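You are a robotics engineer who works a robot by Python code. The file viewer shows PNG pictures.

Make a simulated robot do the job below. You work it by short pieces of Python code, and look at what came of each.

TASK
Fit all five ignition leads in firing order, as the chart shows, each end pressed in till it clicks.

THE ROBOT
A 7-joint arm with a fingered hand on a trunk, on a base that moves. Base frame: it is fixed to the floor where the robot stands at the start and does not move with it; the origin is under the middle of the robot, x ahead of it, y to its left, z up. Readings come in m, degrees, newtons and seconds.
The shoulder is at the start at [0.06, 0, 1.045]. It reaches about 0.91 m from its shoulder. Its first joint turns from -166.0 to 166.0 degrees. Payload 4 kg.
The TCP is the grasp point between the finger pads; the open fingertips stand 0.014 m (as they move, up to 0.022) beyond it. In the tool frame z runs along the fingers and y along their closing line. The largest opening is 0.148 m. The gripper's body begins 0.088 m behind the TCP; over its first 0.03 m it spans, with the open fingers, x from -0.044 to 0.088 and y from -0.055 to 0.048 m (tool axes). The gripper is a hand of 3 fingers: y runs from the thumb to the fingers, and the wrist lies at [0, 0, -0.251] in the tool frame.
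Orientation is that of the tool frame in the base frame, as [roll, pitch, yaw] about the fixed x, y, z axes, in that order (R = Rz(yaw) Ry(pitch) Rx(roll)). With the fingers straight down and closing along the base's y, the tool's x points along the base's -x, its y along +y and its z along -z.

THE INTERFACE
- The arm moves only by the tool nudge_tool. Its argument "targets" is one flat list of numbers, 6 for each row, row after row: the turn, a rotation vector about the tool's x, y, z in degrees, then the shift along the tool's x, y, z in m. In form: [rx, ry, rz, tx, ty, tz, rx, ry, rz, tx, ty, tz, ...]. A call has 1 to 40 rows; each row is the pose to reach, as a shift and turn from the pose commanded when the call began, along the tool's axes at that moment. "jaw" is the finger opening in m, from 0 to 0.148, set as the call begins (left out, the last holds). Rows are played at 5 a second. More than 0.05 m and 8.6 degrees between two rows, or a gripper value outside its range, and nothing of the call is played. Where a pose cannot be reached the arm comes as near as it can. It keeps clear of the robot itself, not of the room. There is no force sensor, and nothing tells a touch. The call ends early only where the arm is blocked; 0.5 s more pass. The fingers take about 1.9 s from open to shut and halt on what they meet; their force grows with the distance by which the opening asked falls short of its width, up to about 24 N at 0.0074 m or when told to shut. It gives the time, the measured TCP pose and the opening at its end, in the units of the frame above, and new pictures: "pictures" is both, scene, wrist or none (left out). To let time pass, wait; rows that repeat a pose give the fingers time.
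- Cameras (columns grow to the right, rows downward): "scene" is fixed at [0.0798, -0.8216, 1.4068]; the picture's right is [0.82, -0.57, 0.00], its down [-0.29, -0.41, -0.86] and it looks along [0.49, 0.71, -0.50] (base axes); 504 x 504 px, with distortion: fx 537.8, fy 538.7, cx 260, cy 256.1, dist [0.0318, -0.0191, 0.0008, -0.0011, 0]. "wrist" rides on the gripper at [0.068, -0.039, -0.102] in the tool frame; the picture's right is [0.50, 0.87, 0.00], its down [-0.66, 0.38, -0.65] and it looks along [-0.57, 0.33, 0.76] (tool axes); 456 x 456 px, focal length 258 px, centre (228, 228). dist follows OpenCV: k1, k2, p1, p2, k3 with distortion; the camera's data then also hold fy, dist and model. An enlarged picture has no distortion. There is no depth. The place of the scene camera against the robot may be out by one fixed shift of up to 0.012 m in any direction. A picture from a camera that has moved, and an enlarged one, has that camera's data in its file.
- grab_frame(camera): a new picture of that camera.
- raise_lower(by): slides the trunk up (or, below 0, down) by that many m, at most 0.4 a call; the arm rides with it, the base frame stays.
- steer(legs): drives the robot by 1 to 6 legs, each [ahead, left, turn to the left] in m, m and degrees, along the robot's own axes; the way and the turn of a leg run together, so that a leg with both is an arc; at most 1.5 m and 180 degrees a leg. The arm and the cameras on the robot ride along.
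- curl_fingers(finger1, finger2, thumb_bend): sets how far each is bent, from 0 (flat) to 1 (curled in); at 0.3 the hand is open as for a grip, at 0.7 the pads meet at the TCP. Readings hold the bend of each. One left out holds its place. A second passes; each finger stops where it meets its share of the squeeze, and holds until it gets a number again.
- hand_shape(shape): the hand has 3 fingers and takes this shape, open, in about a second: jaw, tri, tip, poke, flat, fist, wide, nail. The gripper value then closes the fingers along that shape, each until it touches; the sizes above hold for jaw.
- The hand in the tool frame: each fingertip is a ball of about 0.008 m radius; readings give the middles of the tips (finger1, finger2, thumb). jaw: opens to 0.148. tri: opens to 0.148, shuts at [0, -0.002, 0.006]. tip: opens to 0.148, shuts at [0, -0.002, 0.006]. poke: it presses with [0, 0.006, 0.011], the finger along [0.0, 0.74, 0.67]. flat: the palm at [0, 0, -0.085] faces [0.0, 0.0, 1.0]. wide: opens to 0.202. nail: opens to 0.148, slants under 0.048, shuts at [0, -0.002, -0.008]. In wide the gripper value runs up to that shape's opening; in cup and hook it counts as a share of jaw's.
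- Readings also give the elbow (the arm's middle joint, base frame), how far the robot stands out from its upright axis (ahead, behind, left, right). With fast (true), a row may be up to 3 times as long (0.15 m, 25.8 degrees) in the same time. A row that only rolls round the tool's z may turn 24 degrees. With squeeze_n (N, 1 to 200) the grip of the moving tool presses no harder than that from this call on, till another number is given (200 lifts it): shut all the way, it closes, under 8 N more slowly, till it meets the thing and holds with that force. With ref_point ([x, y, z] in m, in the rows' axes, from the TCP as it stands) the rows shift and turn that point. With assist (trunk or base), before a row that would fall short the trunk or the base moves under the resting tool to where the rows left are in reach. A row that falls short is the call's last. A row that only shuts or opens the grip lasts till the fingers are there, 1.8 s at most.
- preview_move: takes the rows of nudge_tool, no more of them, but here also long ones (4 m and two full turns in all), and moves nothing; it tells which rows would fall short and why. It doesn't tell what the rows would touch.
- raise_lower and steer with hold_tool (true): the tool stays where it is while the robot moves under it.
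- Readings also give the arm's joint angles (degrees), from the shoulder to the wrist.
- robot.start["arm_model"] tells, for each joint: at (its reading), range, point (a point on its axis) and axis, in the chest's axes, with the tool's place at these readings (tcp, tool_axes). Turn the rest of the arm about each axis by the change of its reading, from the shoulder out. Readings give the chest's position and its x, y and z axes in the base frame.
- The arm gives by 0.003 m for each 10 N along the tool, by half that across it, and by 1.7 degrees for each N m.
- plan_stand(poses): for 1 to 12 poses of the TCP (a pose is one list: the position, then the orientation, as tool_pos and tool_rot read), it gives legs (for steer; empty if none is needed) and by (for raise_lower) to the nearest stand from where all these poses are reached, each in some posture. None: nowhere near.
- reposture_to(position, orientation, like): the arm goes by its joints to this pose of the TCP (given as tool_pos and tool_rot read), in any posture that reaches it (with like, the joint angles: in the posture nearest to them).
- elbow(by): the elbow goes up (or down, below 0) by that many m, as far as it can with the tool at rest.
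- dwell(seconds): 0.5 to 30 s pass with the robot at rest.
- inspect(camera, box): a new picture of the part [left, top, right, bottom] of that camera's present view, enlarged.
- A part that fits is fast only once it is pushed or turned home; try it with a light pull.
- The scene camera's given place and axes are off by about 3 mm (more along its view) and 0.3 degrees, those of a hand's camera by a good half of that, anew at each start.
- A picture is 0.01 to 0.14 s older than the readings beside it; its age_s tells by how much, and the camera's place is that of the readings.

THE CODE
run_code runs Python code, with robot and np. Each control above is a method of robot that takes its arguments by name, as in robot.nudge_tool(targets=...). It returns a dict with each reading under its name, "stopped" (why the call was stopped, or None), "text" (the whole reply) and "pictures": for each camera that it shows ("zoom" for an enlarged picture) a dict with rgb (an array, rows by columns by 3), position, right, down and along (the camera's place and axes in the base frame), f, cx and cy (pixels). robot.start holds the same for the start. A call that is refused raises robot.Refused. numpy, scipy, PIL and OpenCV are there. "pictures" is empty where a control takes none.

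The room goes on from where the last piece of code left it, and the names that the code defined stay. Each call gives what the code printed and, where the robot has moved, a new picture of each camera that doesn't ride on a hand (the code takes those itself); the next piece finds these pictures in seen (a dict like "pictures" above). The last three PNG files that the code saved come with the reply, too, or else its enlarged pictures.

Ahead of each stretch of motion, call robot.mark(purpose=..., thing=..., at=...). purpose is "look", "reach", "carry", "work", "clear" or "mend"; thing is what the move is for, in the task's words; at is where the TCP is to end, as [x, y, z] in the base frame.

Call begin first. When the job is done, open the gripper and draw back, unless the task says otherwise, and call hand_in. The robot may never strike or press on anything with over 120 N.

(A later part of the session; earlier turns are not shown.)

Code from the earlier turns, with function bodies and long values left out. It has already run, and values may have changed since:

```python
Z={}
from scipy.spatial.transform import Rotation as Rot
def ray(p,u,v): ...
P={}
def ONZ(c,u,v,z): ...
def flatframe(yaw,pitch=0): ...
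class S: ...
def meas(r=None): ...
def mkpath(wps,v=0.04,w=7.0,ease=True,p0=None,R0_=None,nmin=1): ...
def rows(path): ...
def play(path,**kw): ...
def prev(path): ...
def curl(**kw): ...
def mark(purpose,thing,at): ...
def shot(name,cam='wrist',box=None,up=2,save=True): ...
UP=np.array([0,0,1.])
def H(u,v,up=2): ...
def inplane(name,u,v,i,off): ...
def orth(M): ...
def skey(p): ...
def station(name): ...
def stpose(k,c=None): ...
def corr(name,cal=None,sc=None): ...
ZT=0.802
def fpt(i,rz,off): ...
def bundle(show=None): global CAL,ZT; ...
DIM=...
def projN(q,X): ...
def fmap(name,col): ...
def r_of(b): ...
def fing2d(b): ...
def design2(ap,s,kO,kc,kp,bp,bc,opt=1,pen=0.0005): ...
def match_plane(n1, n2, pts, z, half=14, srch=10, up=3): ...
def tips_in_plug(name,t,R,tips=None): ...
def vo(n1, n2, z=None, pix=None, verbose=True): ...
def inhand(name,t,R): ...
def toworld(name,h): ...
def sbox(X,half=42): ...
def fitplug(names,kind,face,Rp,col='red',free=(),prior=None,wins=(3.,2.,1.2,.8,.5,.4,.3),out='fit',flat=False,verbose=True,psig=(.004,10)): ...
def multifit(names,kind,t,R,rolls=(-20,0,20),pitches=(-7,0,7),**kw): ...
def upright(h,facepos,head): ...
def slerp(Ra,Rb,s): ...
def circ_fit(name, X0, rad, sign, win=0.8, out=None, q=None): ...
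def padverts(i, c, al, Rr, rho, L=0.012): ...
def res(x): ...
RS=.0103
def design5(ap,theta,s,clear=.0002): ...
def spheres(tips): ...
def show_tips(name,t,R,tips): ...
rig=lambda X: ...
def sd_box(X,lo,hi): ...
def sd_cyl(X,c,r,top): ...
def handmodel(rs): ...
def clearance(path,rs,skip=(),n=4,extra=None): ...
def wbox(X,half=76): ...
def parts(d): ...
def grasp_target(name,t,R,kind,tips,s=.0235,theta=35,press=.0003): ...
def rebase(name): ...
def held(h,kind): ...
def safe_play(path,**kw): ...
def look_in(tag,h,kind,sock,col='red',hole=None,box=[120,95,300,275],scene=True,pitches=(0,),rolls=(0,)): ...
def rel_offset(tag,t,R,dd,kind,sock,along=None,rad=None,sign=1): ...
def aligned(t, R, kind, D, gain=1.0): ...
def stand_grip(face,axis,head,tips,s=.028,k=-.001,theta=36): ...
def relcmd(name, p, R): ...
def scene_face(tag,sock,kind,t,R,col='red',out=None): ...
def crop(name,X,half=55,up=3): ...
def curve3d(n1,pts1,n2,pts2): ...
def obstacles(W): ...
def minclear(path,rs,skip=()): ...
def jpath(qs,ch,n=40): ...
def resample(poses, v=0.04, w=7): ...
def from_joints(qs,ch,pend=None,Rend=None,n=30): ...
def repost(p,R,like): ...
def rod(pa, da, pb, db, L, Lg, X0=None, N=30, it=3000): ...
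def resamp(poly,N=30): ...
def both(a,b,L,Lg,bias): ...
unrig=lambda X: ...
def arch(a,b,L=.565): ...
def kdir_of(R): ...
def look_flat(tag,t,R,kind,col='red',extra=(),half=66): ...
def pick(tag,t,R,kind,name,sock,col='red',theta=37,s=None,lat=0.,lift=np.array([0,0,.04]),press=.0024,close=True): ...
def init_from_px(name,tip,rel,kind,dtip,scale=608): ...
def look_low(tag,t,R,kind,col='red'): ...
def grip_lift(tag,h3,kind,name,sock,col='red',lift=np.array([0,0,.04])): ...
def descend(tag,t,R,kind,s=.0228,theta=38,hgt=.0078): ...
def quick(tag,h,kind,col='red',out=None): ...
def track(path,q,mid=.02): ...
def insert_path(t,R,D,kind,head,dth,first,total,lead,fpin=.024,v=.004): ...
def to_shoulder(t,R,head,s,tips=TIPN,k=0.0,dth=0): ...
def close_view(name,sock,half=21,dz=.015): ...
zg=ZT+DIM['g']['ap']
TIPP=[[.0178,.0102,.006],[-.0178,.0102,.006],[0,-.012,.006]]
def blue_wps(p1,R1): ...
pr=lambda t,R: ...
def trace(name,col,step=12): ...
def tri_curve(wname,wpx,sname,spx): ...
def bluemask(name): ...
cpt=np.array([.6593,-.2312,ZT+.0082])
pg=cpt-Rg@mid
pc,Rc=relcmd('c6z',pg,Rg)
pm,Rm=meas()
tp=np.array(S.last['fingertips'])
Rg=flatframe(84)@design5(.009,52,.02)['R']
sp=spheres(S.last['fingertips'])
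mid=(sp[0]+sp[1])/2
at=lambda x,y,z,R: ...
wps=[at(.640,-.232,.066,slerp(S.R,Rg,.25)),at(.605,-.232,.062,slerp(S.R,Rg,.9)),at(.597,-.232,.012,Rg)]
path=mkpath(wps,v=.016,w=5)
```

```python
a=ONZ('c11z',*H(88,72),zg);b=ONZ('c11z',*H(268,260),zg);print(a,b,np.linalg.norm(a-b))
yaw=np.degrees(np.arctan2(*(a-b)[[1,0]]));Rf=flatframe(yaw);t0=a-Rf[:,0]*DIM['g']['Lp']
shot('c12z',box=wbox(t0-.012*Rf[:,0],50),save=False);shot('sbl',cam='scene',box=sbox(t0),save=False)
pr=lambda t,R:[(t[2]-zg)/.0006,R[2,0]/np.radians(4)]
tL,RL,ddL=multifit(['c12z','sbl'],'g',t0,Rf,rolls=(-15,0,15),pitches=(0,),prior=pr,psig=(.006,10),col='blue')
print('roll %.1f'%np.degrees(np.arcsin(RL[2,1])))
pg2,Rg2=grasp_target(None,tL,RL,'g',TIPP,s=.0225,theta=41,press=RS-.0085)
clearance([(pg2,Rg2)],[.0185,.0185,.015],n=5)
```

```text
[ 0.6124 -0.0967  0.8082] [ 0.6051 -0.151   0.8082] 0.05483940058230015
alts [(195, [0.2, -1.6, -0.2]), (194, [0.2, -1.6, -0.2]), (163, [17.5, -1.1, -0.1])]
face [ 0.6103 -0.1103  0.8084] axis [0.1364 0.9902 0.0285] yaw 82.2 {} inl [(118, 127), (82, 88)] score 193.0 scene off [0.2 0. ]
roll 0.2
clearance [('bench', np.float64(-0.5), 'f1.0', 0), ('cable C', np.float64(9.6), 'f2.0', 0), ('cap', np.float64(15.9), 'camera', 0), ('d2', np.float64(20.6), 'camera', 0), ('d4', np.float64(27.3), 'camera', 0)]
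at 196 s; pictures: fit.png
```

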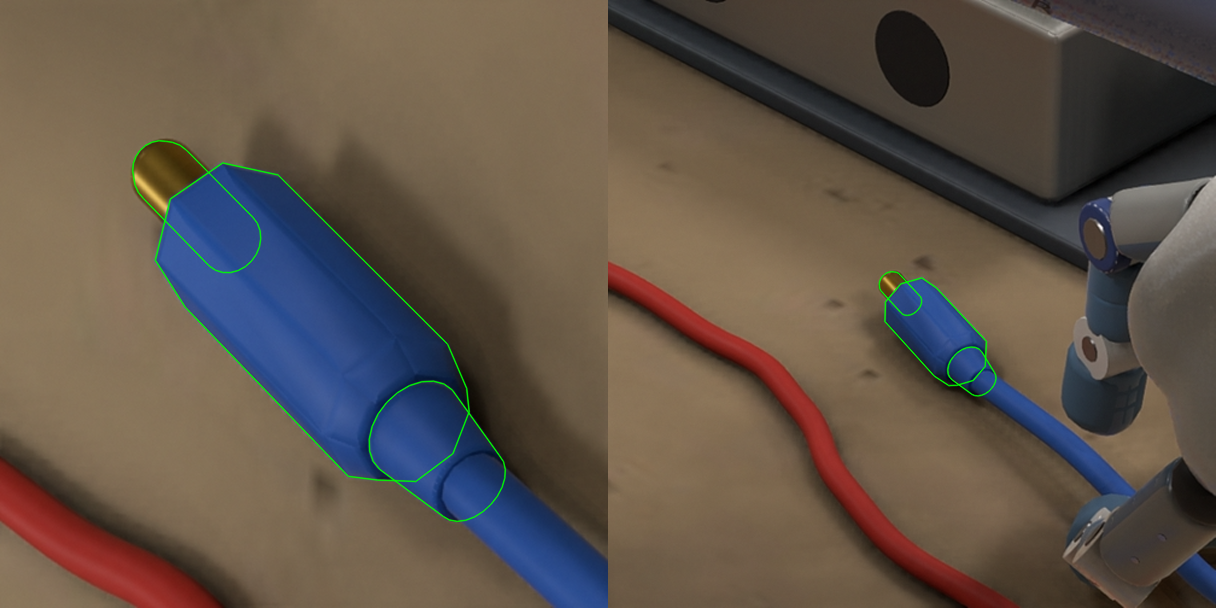

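```python
curl(finger1=.648,finger2=.648,thumb_bend=.664)
shot('c13z',box=wbox(tL-.012*RL[:,0],50),save=False)
pr=lambda t,R:[(t[2]-zg)/.0006,R[2,0]/np.radians(2)]
tL,RL,ddL=multifit(['c13z'],'g',tL,RL,rolls=(-15,0,15),pitches=(0,),prior=pr,psig=(.008,10),col='blue',wins=(6,4,3,2,1.2,.8,.5,.3))
assert ddL['score']>70
pg2,Rg2=grasp_target(None,tL,RL,'g',S.last['fingertips'],s=.0225,theta=43,press=RS-.0085)
mark('reach','blue coil lead, left end',pg2)
path=mkpath([(S.p+np.array([.003,.025,.02]),slerp(S.R,Rg2,.35)),(pg2+UP*.024,Rg2)],v=.025,w=5)
safe_play(path)
tL,RL=look_flat('c14',tL,RL,'g',col='blue');print(S.last['fingertips'])
```

```text
t 196.8 stopped None tcp [ 0.5996 -0.2295  0.8226] err mm [ 2.6  2.5 -0.1] rot err [-0.01 -0.1  -0.1 ] q [27.3, 76.0, -29.6, 37.7, 58.9, 96.7, 47.0] bend [0.64, 0.64, 0.66] chest z 1.0448
tips [[0.0154, 0.0085, 0.0059], [-0.0157, 0.0104, 0.0059], [0.0004, -0.0166, 0.0058]] opening 0.0151
alts [(115, [-0.0, 0.7, 0.5]), (115, [-0.1, 0.7, 0.5]), (76, [-14.2, 3.7, 2.8])]
face [ 0.6097 -0.1112  0.8082] axis [0.1276 0.9917 0.0168] yaw 82.7 {} inl [(118, 127)] score 115.1 scene off [0. 0.]
t 198.5 stopped None tcp [ 0.6075 -0.1322  0.8439] err mm [-0.  -0.3 -0.8] rot err [0.12 0.19 0.03] q [18.6, 66.9, -26.5, 58.2, 63.8, 92.8, 44.2] bend [0.64, 0.64, 0.66] chest z 1.0448
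alts [(88, [1.1, 0.2, -0.0]), (88, [6.6, 0.8, 0.0]), (88, [-39.3, 0.8, 0.4])]
face [ 0.6089 -0.1117  0.8084] axis [0.127  0.9918 0.0155] yaw 82.7 {} inl [(87, 106)] score 86.4 scene off [0. 0.]
roll 0.2
pad centres in plug frame mm [[-22.1, -17.5, 23.7], [-22.5, 16.6, 23.4], [-2.7, -1.0, 44.8]]
[[0.0154, 0.0085, 0.0059], [-0.0157, 0.0104, 0.0059], [0.0004, -0.0166, 0.0058]]
at 199 s; pictures: scene, fit.png
```

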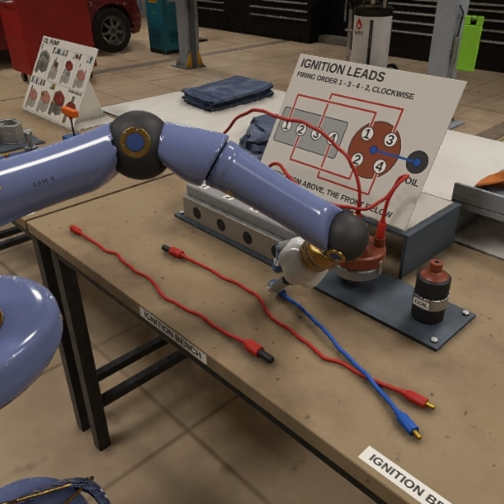

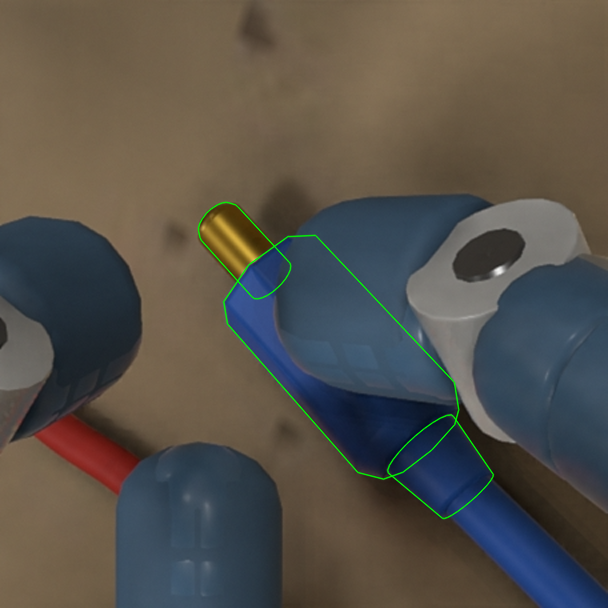

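```python
descend('c14',tL,RL,'g',s=.022,theta=43,hgt=.0078)
tL,RL,hL,T=look_low('c15',tL,RL,'g',col='blue');print(S.last['fingertips'])
```

```text
t 200.1 stopped None tcp [ 0.6078 -0.1299  0.8199] err mm [ 0.7  1.6 -1. ] rot err [-0.01 -0.12 -0.02] q [18.7, 68.6, -25.8, 58.8, 64.1, 90.7, 42.3] bend [0.64, 0.64, 0.66] chest z 1.0448
alts [(93, [-0.4, 0.2, -0.1]), (85, [-24.7, -1.1, -1.6]), (85, [19.8, -1.7, -1.1])]
face [ 0.6104 -0.1124  0.8077] axis [0.1501 0.9878 0.0404] yaw 81.4 {} inl [(89, 104)] score 85.2 scene off [0. 0.]
pad centres in plug frame mm [[-19.3, -15.0, 7.3], [-20.5, 16.8, -4.9], [0.6, 7.9, 20.4]]
pad heights over bench [8.279  7.6842] plug centre 6.715418954756913 roll 20.0
[[0.0154, 0.0085, 0.0059], [-0.0157, 0.0104, 0.0059], [0.0004, -0.0166, 0.0058]]
at 200 s; pictures: scene, fit.png
```

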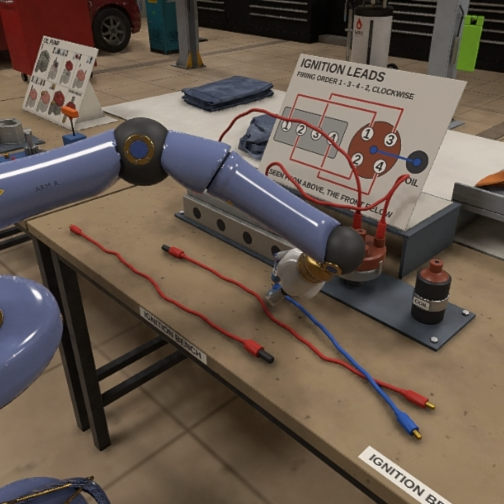

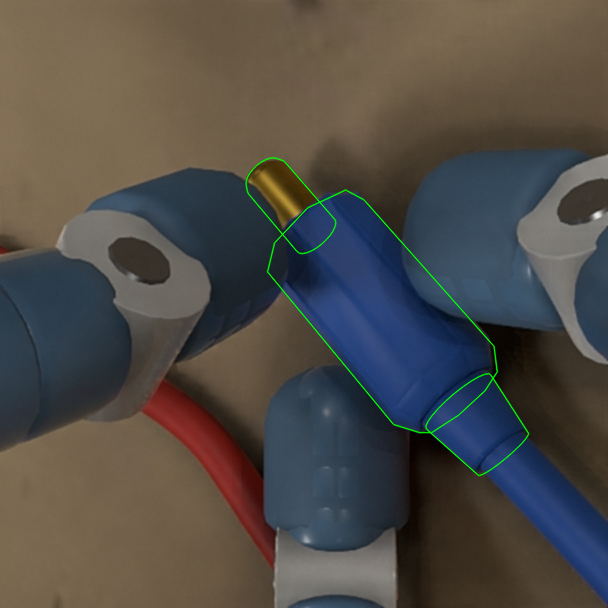

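```python
def look_low2(tag,t,R,kind,col='red',new=True):
    if new: shot(tag+'z',box=[140,130,292,282],save=False)
    L=[]
    for wins in [(2,1.2,.8,.5,.3),(3,2,1.2,.8,.5,.3),(4,3,2,1.2,.8,.5,.3),(1.2,.8,.5,.3,.3)]:
        for dl in (0,.001,-.001):
            L.append(fitplug([tag+'z'],kind,t+R[:,1]*dl,R,col=col,psig=(.006,6),wins=wins,out=None,verbose=False))
    L.sort(key=lambda o:-o[2]['score']);print([round(o[2]['score']) for o in L])
    t3,R3,_=fitplug([tag+'z'],kind,L[0][0],L[0][1],col=col,wins=(.4,.3))
    T=show_tips(tag+'z',t3,R3,S.last['fingertips']);p,Rt=stpose(station(tag+'z'));print('pad heights over bench',((p+spheres(S.last['fingertips'])@Rt.T)[:2,2]-ZT)*1000,'plug centre',((t3-R3[:,0]*.015)[2]-ZT)*1000,'roll %.1f'%np.degrees(np.arcsin(R3[2,1])))
    return t3,R3,inhand(tag+'z',t3,R3),T
tL,RL,hL,T=look_low2('c15',np.array([.6089,-.1117,.8084]),flatframe(82.7),'g',col='blue',new=False)
```

```text
[94, 94, 93, 93, 93, 93, 93, 93, 93, 38, 26, 26]
face [ 0.6103 -0.1122  0.8077] axis [0.1281 0.9917 0.0117] yaw 82.6 {} inl [(96, 104)] score 93.1 scene off [0. 0.]
pad centres in plug frame mm [[-19.9, -16.4, 1.2], [-20.3, 17.7, 0.5], [-0.1, 0.3, 21.8]]
pad heights over bench [8.279  7.6842] plug centre 7.174290619576307 roll 0.1
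at 200 s; pictures: fit.png
```

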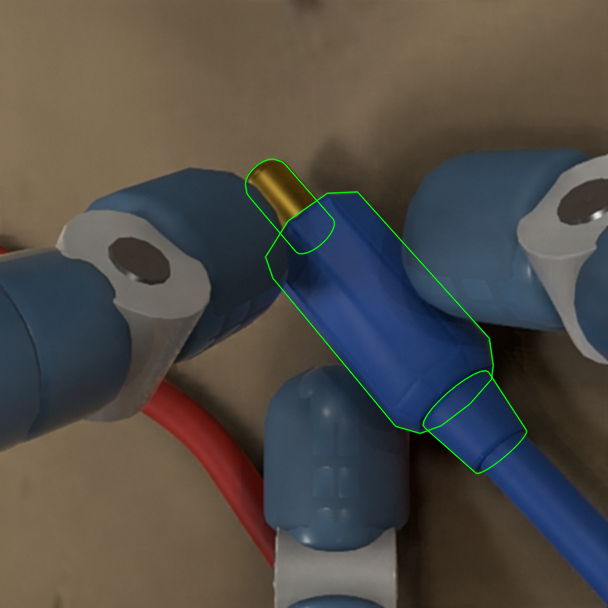

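```python
safe_play([(S.p-UP*.001-RL[:,0]*.0026,S.R)]*2)
print(S.last['fingertips'])
curl(finger1=.9,finger2=.9)
hL,T,sc=quick('c16z',(hL[0]+hL[1][:,0]*.0026+hL[1][:,2]*.001,hL[1]),'g',col='blue',out='fit')
HEAD=8
p1,R1=upright(hL,P['dc']+UP*(.0133+.008),HEAD);print(p1)
qn=np.array(S.last['joint angles'])
def blue_wps(p1,R1): return [(np.array([.605,-.16,.93]),slerp(S.R,R1,.3)),(np.array([.655,-.195,.995]),slerp(S.R,R1,.85)),(p1+np.array([-.035,-.006,.015]),R1),(p1,R1)]
path=mkpath([(S.p+UP*.035,S.R)]+blue_wps(p1,R1),v=.03,w=8)
print(len(path),robot.preview_move(targets=rows(path))['text'][:300]);print(np.round(track(path,qn)[::3]))
clearance(path[1:],[.015,.015,.016],extra=held(hL,'g'),n=8)
```

```text
t 200.7 stopped None tcp [ 0.6081 -0.1318  0.8198] err mm [ 1.3  2.3 -0.1] rot err [-0.03 -0.22 -0.02] q [18.9, 69.0, -25.7, 58.2, 64.0, 90.8, 42.4] bend [0.64, 0.64, 0.66] chest z 1.0448
[[0.0154, 0.0085, 0.0059], [-0.0159, 0.0088, 0.0053], [0.0004, -0.0166, 0.0058]]
t 201.7 stopped None tcp [ 0.6066 -0.1318  0.8192] err mm [-0.2  2.3 -0.7] rot err [-0.01 -0.12 -0.02] q [18.9, 69.0, -25.7, 58.3, 64.1, 90.8, 42.3] bend [0.72, 0.64, 0.67] chest z 1.0448
tips [[0.0085, 0.0006, 0.0007], [-0.0177, 0.0068, 0.0061], [-0.0003, -0.0145, 0.0062]] opening 0.0039
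c16z score 19 pads [[-21.3, -10.0, 7.9], [-22.1, 16.3, 3.5], [-3.9, -2.8, 22.1]] theta 39.5 yaw 3.2
[ 0.736  -0.1916  0.9643]
21 every row is in reach
fingertips at the last pose, as now bent (base frame): [[0.736, -0.182, 0.964], [0.749, -0.206, 0.965], [0.729, -0.193, 0.95]]
[[ 20.  67. -24.  58.  62.  91.  44.   0.]
 [ 19.  58. -22.  60.  52.  89.  34.   0.]
 [ 18.  50. -20.  65.  43.  82.  17.   0.]
 [ 16.  42. -19.  70.  36.  72.  -0.   0.]
 [ 16.  36. -16.  76.  33.  60. -19.   0.]
 [ 18.  33. -11.  82.  35.  46. -41.   0.]
 [ 23.  38.  -2.  80.  40.  34. -65.   0.]]
clearance [('dc', np.float64(8.0), 'held', 19), ('lead d3', np.float64(17.8), 'f2.0', 19), ('lead d1', np.float64(18.5), 'f1.0', 19), ('cable 1', np.float64(20.5), 'f1.0', 19), ('plug d1', np.float64(21.1), 'f1.0', 19), ('plug d3', np.float64(21.7), 'f2.0', 19), ('d4', np.float64(30.6), 'f3.0', 19), ('d2', np.float64(31.2), 'f3.0', 19)]
at 202 s; pictures: scene, fit.png
```

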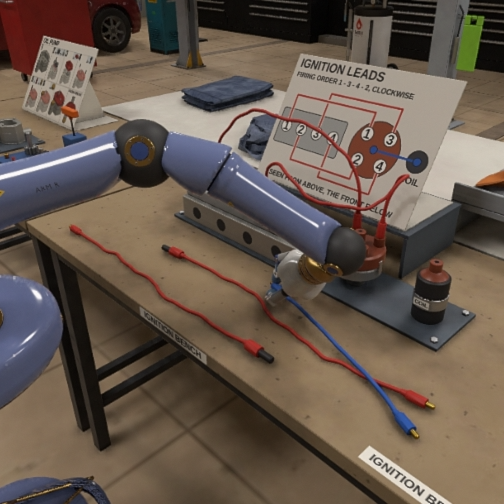

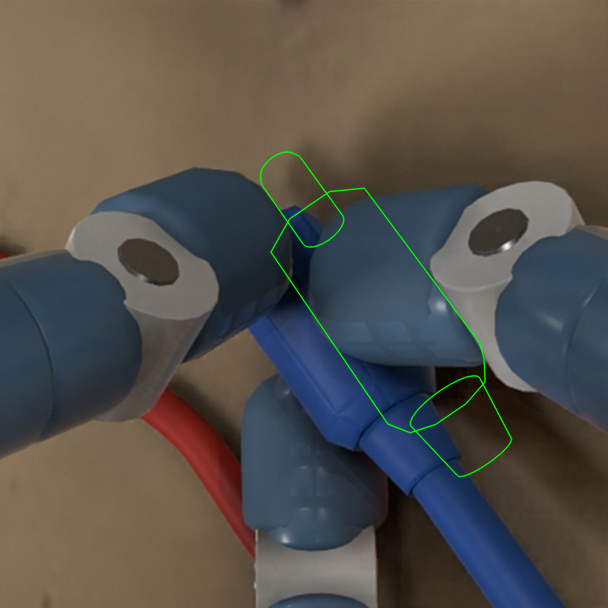

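```python
t0,R0=toworld('c16z',hL)
best=[]
for dl in (.002,.005,.008):
    for dk in (.002,.006,.010):
        for pi in (0,10):
            R1_=RL@Rot.from_euler('Y',pi,degrees=True).as_matrix();c_=tL-RL[:,0]*.022+RL[:,1]*dl+UP*dk
            try: best.append(fitplug(['c16z'],'g',c_+R1_[:,0]*.022,R1_,col='blue',psig=(.006,10),wins=(3,2,1.2,.8,.5,.3),out=None,verbose=False))
            except Exception as e: pass
best.sort(key=lambda o:-o[2]['score']);print([round(o[2]['score']) for o in best])
t,R,dd=fitplug(['c16z'],'g',best[0][0],best[0][1],col='blue',wins=(.4,.3));hL=inhand('c16z',t,R)
print(np.round((spheres(S.last['fingertips'])-hL[0])@hL[1]*1000,1),np.degrees(np.arccos(hL[1][2,0])),np.round((np.array(S.last['fingertips'])-hL[0])@hL[1]*1000,1))
```

```text
[69, 69, 69, 69, 69, 68, 68, 68, 68, 68, 68, 68, 67, 67, 20, 18, 13, 9]
face [ 0.6051 -0.1111  0.8117] axis [ 0.1631  0.9862 -0.03  ] yaw 80.6 {} inl [(72, 75)] score 68.4 scene off [0. 0.]
[[-22.3 -11.    7.3]
 [-22.8   9.5  -9.6]
 [ -4.2   1.7  15.6]] 41.44548485128677 [[-20.3 -10.1  10.8]
 [-21.3  10.9  -6.8]
 [ -6.6   1.4  14.4]]
at 202 s; pictures: fit.png
```

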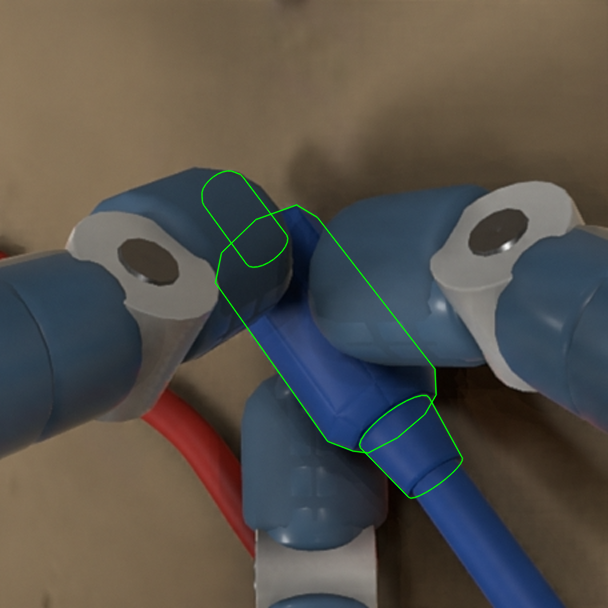

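```python
rebase('c16z') if False else None
mark('carry','blue coil lead, left end, to the distributor centre',p1)
safe_play(mkpath([(S.p+UP*.03,S.R)],v=.015,nmin=2))
print(S.last['fingertips'])
hL2,T2,sc=quick('c17z',hL,'g',col='blue',out='fit')
print(np.round((np.array(S.last['fingertips'])-hL2[0])@hL2[1]*1000,1),np.round((hL2[0]-hL[0])*1000,2))
```

```text
t 203.1 stopped None tcp [ 0.6058 -0.1322  0.8496] err mm [-1.   1.9 -0.3] rot err [-0.01 -0.12 -0.02] q [18.7, 65.8, -25.9, 59.2, 63.1, 92.4, 43.9] bend [0.72, 0.64, 0.67] chest z 1.0448
[[0.0067, 0.0022, 0.0004], [-0.0177, 0.0068, 0.0061], [0.0004, -0.0151, 0.0056]]
c17z score 68 pads [[-22.2, -10.7, 8.1], [-22.9, 9.1, -9.0], [-4.0, 1.5, 16.7]] theta 42.2 yaw 2.2
[[-21.6  -9.3   9.8]
 [-21.4  10.5  -6.2]
 [ -6.4   0.6  15.8]] [-0.57  0.04  0.1 ]
at 204 s; pictures: scene, fit.png
```

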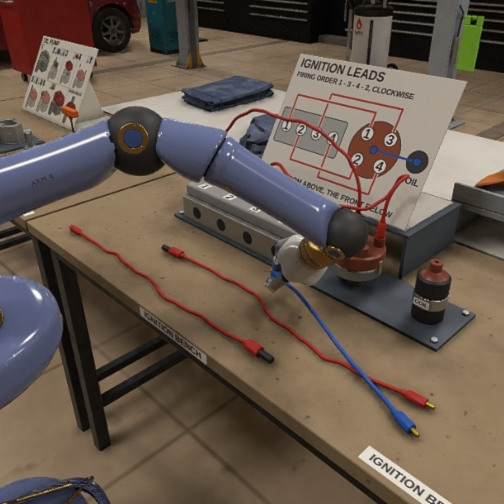

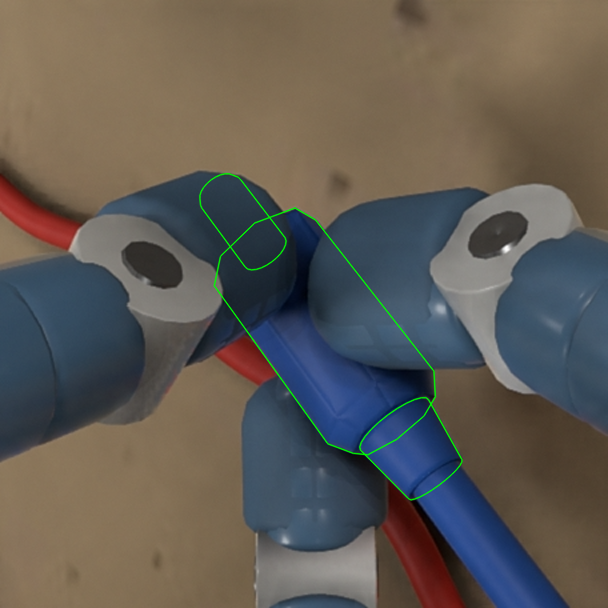

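```python
hL=hL2;p1,R1=upright(hL,P['dc']+UP*(.0133+.008),HEAD)
path=mkpath(blue_wps(p1,R1),v=.03,w=8)
safe_play(path)
print(S.last['fingertips'])
t,R,hL,dd=look_in('c18',hL,'g','dc',col='blue',box=[140,115,292,267],pitches=(-5,0,5))
D=rel_offset('c18',t,R,dd,'g','dc')
print(np.round((spheres(S.last['fingertips'])-hL[0])@hL[1]*1000,1))
shot('sc',cam='scene')
```

```text
t 212.5 stopped None tcp [ 0.742  -0.1839  0.9616] err mm [ 0.7  1.6 -3.2] rot err [-0.15  0.14  0.09] q [12.2, 43.2, -16.0, 76.2, 57.4, 35.5, -72.4] bend [0.76, 0.62, 0.66] chest z 1.0448
[[0.0019, -0.0029, -0.004], [-0.018, 0.0103, 0.0085], [0.0003, -0.0161, 0.0067]]
alts [(65, [2.9, -5.2, -2.2]), (64, [4.4, -4.2, -3.8]), (62, [-14.9, -2.8, -5.2])]
face [ 0.7488 -0.1879  0.9418] axis [-0.0863  0.0544 -0.9948] yaw 147.8 {} inl [(24, 30), (46, 62)] score 63.8 scene off [-0.3  0.6]
in hand [-4.2 -9.3 19.6] [ 0.1076 -0.7202  0.6854] slid [-0.1 -0.2  1.3] | tip-socket mm [-1.9  2.4  5.8] face-socket [-0.8  1.7 19.1] tilt deg [-4.9  3.1]
c18z socket [-0.5  0.5  0. ] 0.00413 39
c18s socket [0.  0.1 0. ] 0.00402 91
relative mm [-2.2   2.19  5.81] resid [0.69]
[[-22.2  -2.9  12.1]
 [-23.3   8.2 -11.8]
 [ -1.    3.   15.4]]
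at 218 s; pictures: scene, fit.png, sc.png
```

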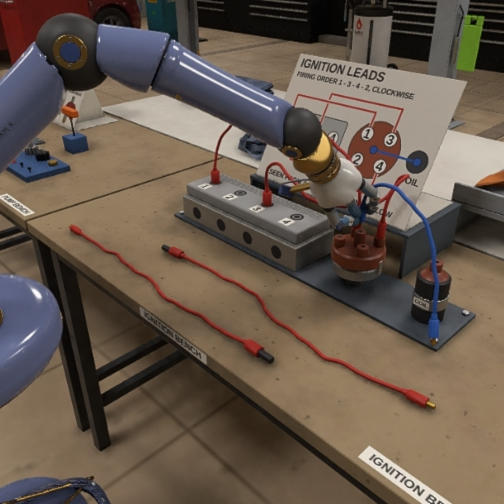

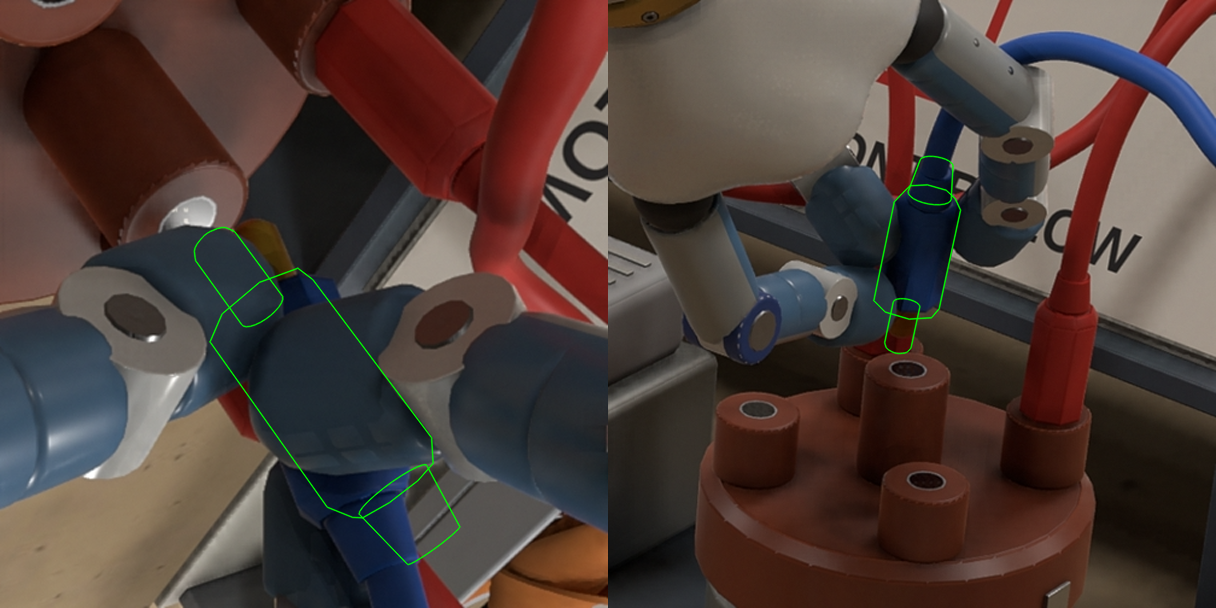

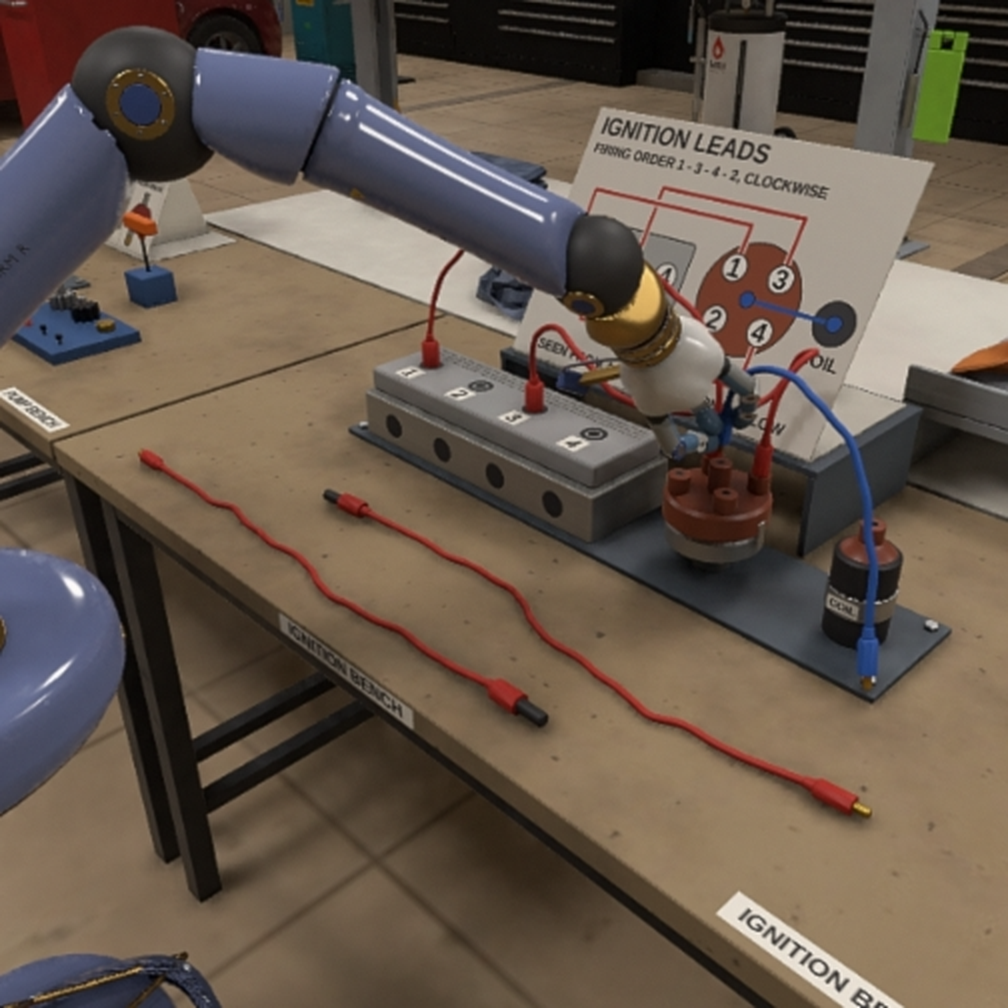

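```python
def tri2(n1,p1_,n2,p2_,scale=608):
    A=[];b=[]
    for n,p in ((n1,p1_),(n2,p2_)):
        k=Z[n]['rgb'].shape[0]/scale;c,d=ray(corr(n),(p[0]+.5)*k-.5,(p[1]+.5)*k-.5);M=np.eye(3)-np.outer(d,d);A.append(M);b.append(M@c)
    X,r,_,_=np.linalg.lstsq(np.vstack(A),np.concatenate(b),rcond=None);return X,np.sqrt(r)
a,r1=tri2('c18z',(259,236),'c18s',(899-608,346));b,r2=tri2('c18z',(385,565),'c18s',(935-608,165));print((a-P['dc'])*1000,(b-P['dc'])*1000,r1,r2,np.linalg.norm(a-b))
ax=(a-b)/np.linalg.norm(a-b);R0_=Rot.from_rotvec(np.cross(R[:,0],ax)).as_matrix()@R
t,R,dd=multifit(['c18z','c18s'],'g',a-ax*.0125,R0_,rolls=(-15,0,15),pitches=(0,),col='blue',wins=(1.5,1,.7,.5,.3))
D=rel_offset('c18',t,R,dd,'g','dc');hL=inhand('c18z',t,R);print(np.degrees(R[:2,0]))
print(np.round((spheres(S.last['fingertips'])-hL[0])@hL[1]*1000,1),np.round((np.array(S.last['fingertips'])-hL[0])@hL[1]*1000,1))
```

```text
[3.3    5.7745 5.7062] [-2.451  -4.5801 59.2755] [0.0034] [0.0019] 0.05486311270385704
alts [(100, [11.3, -1.1, -1.6]), (96, [12.2, -1.0, -1.6]), (91, [5.7, -0.9, -1.7])]
face [ 0.7515 -0.1862  0.9422] axis [ 0.0992  0.219  -0.9707] yaw 65.6 {} inl [(54, 63), (48, 56)] score 95.1 scene off [-0.6 -0.7]
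c18z socket [-0.5  0.5  0. ] 0.00413 39
c18s socket [0.  0.1 0. ] 0.00402 91
relative mm [2.46 6.42 7.44] resid [0.06]
[ 5.6833 12.5478]
[[-22.7  -2.8  12.1]
 [-23.1   3.  -13.5]
 [ -3.9   8.4  15.8]] [[-21.4  -0.5  14.9]
 [-23.2   2.8 -11.7]
 [ -6.    6.8  15.2]]
at 218 s; pictures: fit.png
```

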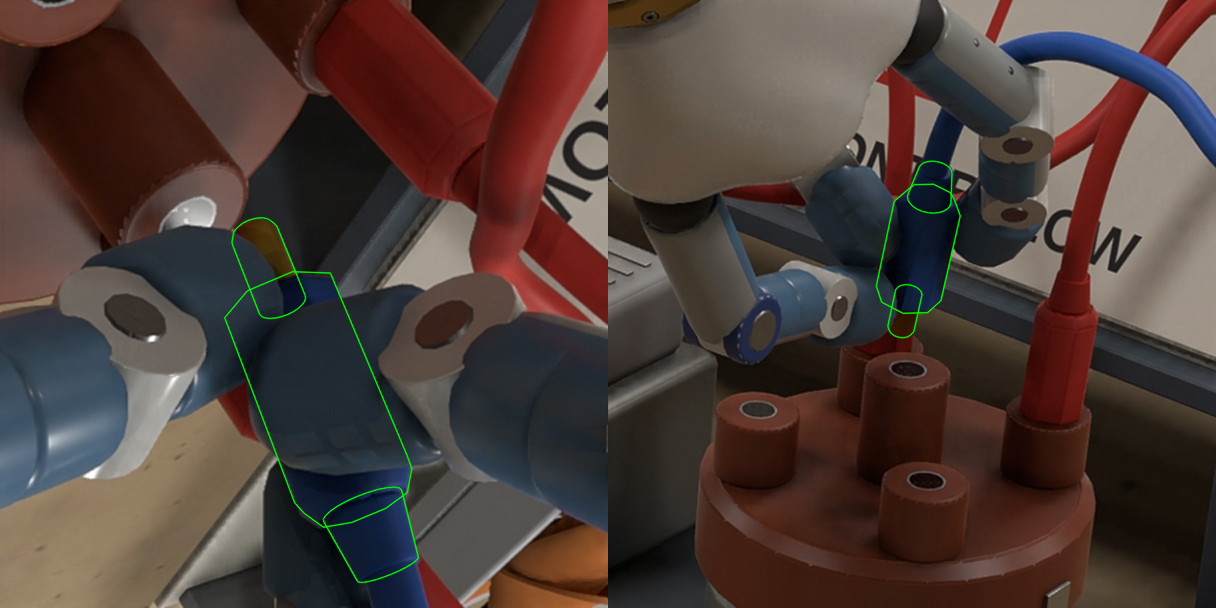

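```python
pa,Ra=aligned(t,R,'g',D,gain=.85)
clearance([(pa-UP*(D[2]+.011),Ra)],[.007,.021,.016],n=5)
mark('work','blue coil lead into the distributor centre',pa-UP*(D[2]+.0133))
safe_play(mkpath([(pa-UP*(D[2]-.003),Ra)],v=.006,w=4,nmin=3))
shot('c19z',box=[140,115,292,267],save=False);shot('c19s',cam='scene',box=sbox(P['dc']+.02*UP),save=False)
t,R,dd=multifit(['c19z','c19s'],'g',*toworld('c19z',hL),rolls=(0,12),pitches=(-4,0,4),col='blue')
D=rel_offset('c19',t,R,dd,'g','dc');hL=inhand('c19z',t,R);print(np.degrees(R[:2,0]),S.last['fingertips'])
print(np.round((spheres(S.last['fingertips'])-hL[0])@hL[1]*1000,1))
```

```text
clearance [('dc', np.float64(0.2), 'f3.0', 0), ('plug d3', np.float64(8.4), 'f2.0', 0), ('lead d3', np.float64(9.5), 'f2.0', 0), ('plug d1', np.float64(11.9), 'f1.0', 0), ('lead d1', np.float64(14.6), 'f1.0', 0)]
t 220.0 stopped None tcp [ 0.7424 -0.1834  0.9606] err mm [ 0.5  1.8 -0.4] rot err [0.24 0.12 0.16] q [3.1, 44.4, -25.1, 74.0, 46.1, 34.5, -63.2] bend [0.8, 0.64, 0.66] chest z 1.0448
alts [(58, [4.6, -5.3, -4.7]), (58, [4.7, -5.3, -4.8]), (58, [6.0, -5.4, -4.7]), (57, [5.0, -5.3, -4.8]), (42, [0.9, 9.7, -4.1])]
face [ 0.7537 -0.1875  0.9396] axis [-0.0203  0.1597 -0.987 ] yaw 97.2 {} inl [(47, 58), (15, 22)] score 58.1 scene off [0.  0.5]
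c19z socket [-0.   0.1  0. ] 0.00401 37
c19s socket [0.  0.1 0. ] 0.00402 91
relative mm [3.99 4.07 3.4 ] resid [0.3]
[-1.1629  9.1477] [[-0.0057, -0.0049, -0.0091], [-0.0159, 0.0121, 0.0074], [0.0003, -0.0161, 0.0067]]
[[-26.8   7.9  15.8]
 [-26.    3.4  -9. ]
 [ -4.5  12.8  16.4]]
at 221 s; pictures: scene, fit.png
```

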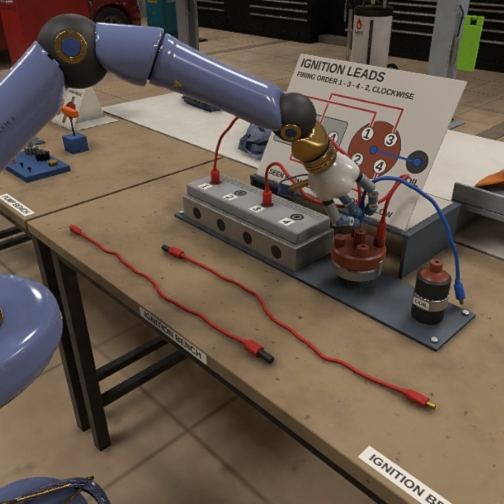

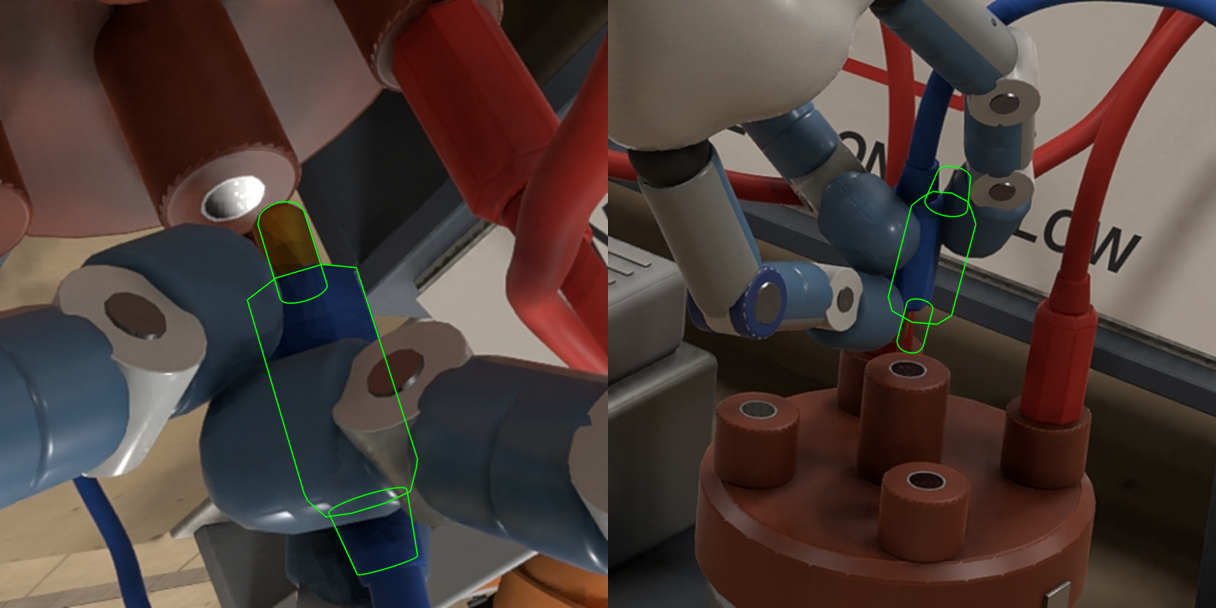

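```python
b,r2=tri2('c19z',(385,562),'c19s',(923-608,160));print((b-P['dc'])*1000,r2)
k=Z['c19z']['rgb'].shape[0]/608;c_,d_=ray(corr('c19z'),281*k,217*k);bb=d_@(b-c_);disc=bb*bb-((b-c_)@(b-c_)-.052**2)
a=c_+d_*(bb+np.sqrt(disc));print((a-P['dc'])*1000)
ax=(a-b)/np.linalg.norm(a-b);R0_=Rot.from_rotvec(np.cross(R[:,0],ax)).as_matrix()@R
t,R,dd=multifit(['c19z','c19s'],'g',a-ax*.012,R0_,rolls=(-15,0,15),pitches=(0,),col='blue',wins=(1.5,1,.7,.5,.3))
D=rel_offset('c19',t,R,dd,'g','dc');hL=inhand('c19z',t,R);print(np.degrees(R[:2,0]))
print(np.round((spheres(S.last['fingertips'])-hL[0])@hL[1]*1000,1),np.round((np.array(S.last['fingertips'])-hL[0])@hL[1]*1000,1))
```

```text
[-1.808   0.2845 58.8443] [0.0016]
[1.0066 5.7272 7.2066]
alts [(94, [-5.6, -2.1, 0.4]), (93, [-5.8, -2.1, 0.4]), (66, [-4.8, 0.3, 0.3])]
face [ 0.7489 -0.185   0.9428] axis [ 0.0197  0.1172 -0.9929] yaw 80.5 {} inl [(52, 64), (50, 52)] score 94.5 scene off [-0.5  0.2]
c19z socket [-0.   0.1  0. ] 0.00401 37
c19s socket [0.  0.1 0. ] 0.00402 91
relative mm [-0.84  6.32  6.89] resid [0.28]
[1.1276 6.717 ]
[[-24.5   7.2   9.3]
 [-22.4   4.9 -15.7]
 [ -2.3  11.6  11.6]] [[-24.5   9.1  10.6]
 [-23.2   2.2 -14.3]
 [ -4.2   9.8  11.1]]
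at 221 s; pictures: fit.png
```

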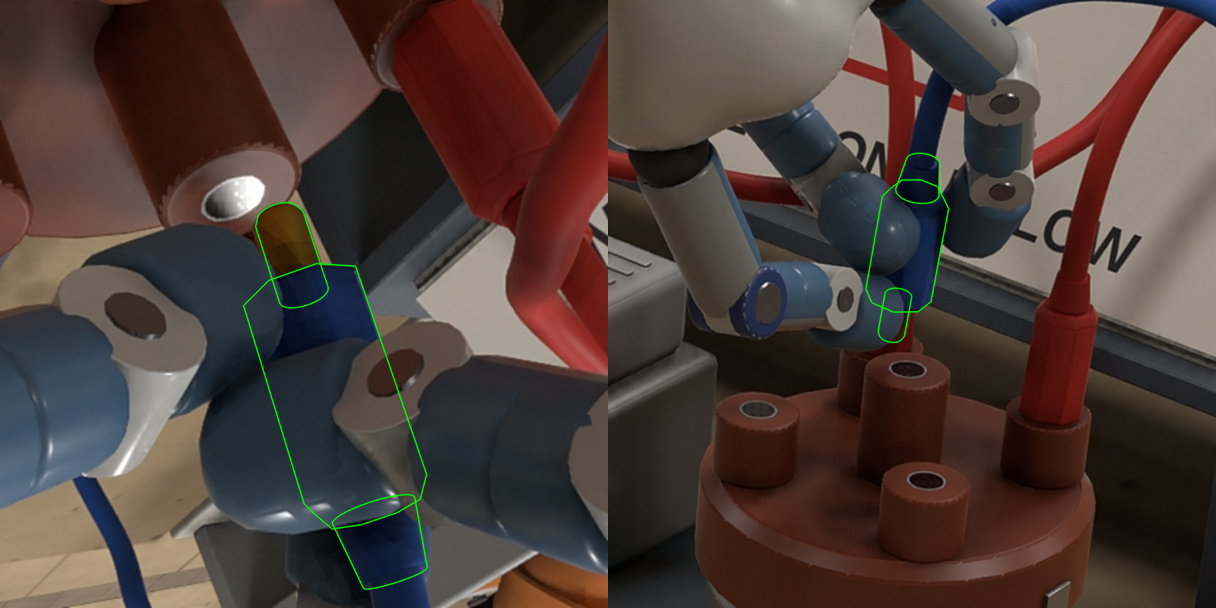

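```python
pa,Ra=aligned(t,R,'g',D,gain=.6)
safe_play(mkpath([(pa-UP*(D[2]-.0025),Ra)],v=.007,w=4,nmin=2))
shot('c20z',box=[140,115,292,267],save=False);shot('c20s',cam='scene',box=sbox(P['dc']+.02*UP),save=False)
t0,R0_=toworld('c20z',hL);L=[]
for dy in (0,.002,.004):
    try: L.append(fitplug(['c20z','c20s'],'g',t0+np.array([0,dy,0]),R0_,col='blue',wins=(2,1.2,.7,.4),out=None,verbose=False))
    except Exception: pass
L.sort(key=lambda o:-o[2]['score']);t,R,dd=fitplug(['c20z','c20s'],'g',L[0][0],L[0][1],col='blue',wins=(.4,))
D=rel_offset('c20',t,R,dd,'g','dc');hL=inhand('c20z',t,R);print(np.degrees(R[:2,0]),S.last['fingertips'])
print(np.round((spheres(S.last['fingertips'])-hL[0])@hL[1]*1000,1))
if dd['score']>72 and np.linalg.norm(D[:2])<.004:
    safe_play(insert_path(t,R,D,'g',8,0,.005,.010,0,v=.004))
    print(S.last['fingertips']);close_view('cv','dc');shot('c21z',box=[140,115,292,267])
```

```text
t 223.8 stopped None tcp [ 0.7425 -0.1877  0.9576] err mm [-0.6  1.6  0.9] rot err [-0.02 -0.03  0.32] q [0.8, 45.0, -27.3, 74.4, 43.5, 32.3, -62.2] bend [0.8, 0.64, 0.66] chest z 1.0448
face [ 0.7494 -0.1903  0.9386] axis [ 0.0135  0.0478 -0.9988] yaw 74.2 {} inl [(54, 61), (50, 56)] score 95.9 scene off [-0.2 -0.2]
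c20z socket [-0.6  0.6  0. ] 0.00403 31
c20s socket [ 0.1 -0.   0. ] 0.00396 68
relative mm [-0.43 -0.11  3.02] resid [0.19]
[0.7742 2.7368] [[-0.0057, -0.0049, -0.0091], [-0.0159, 0.0121, 0.0074], [0.0003, -0.0161, 0.0067]]
[[-25.1   6.9  10.1]
 [-22.9   5.  -15. ]
 [ -2.8  11.4  12.5]]
t 229.8 stopped None tcp [ 0.744  -0.187   0.9462] err mm [0.  0.4 2.5] rot err [-0.18 -0.26  0.18] q [1.1, 45.5, -26.3, 75.5, 44.2, 30.2, -63.1] bend [0.8, 0.65, 0.66] chest z 1.0448
[[-0.006, -0.004, -0.0091], [-0.0144, 0.0118, 0.0061], [0.0003, -0.0161, 0.0067]]
at 230 s; pictures: scene, fit.png, cv.png, c21z.png
```

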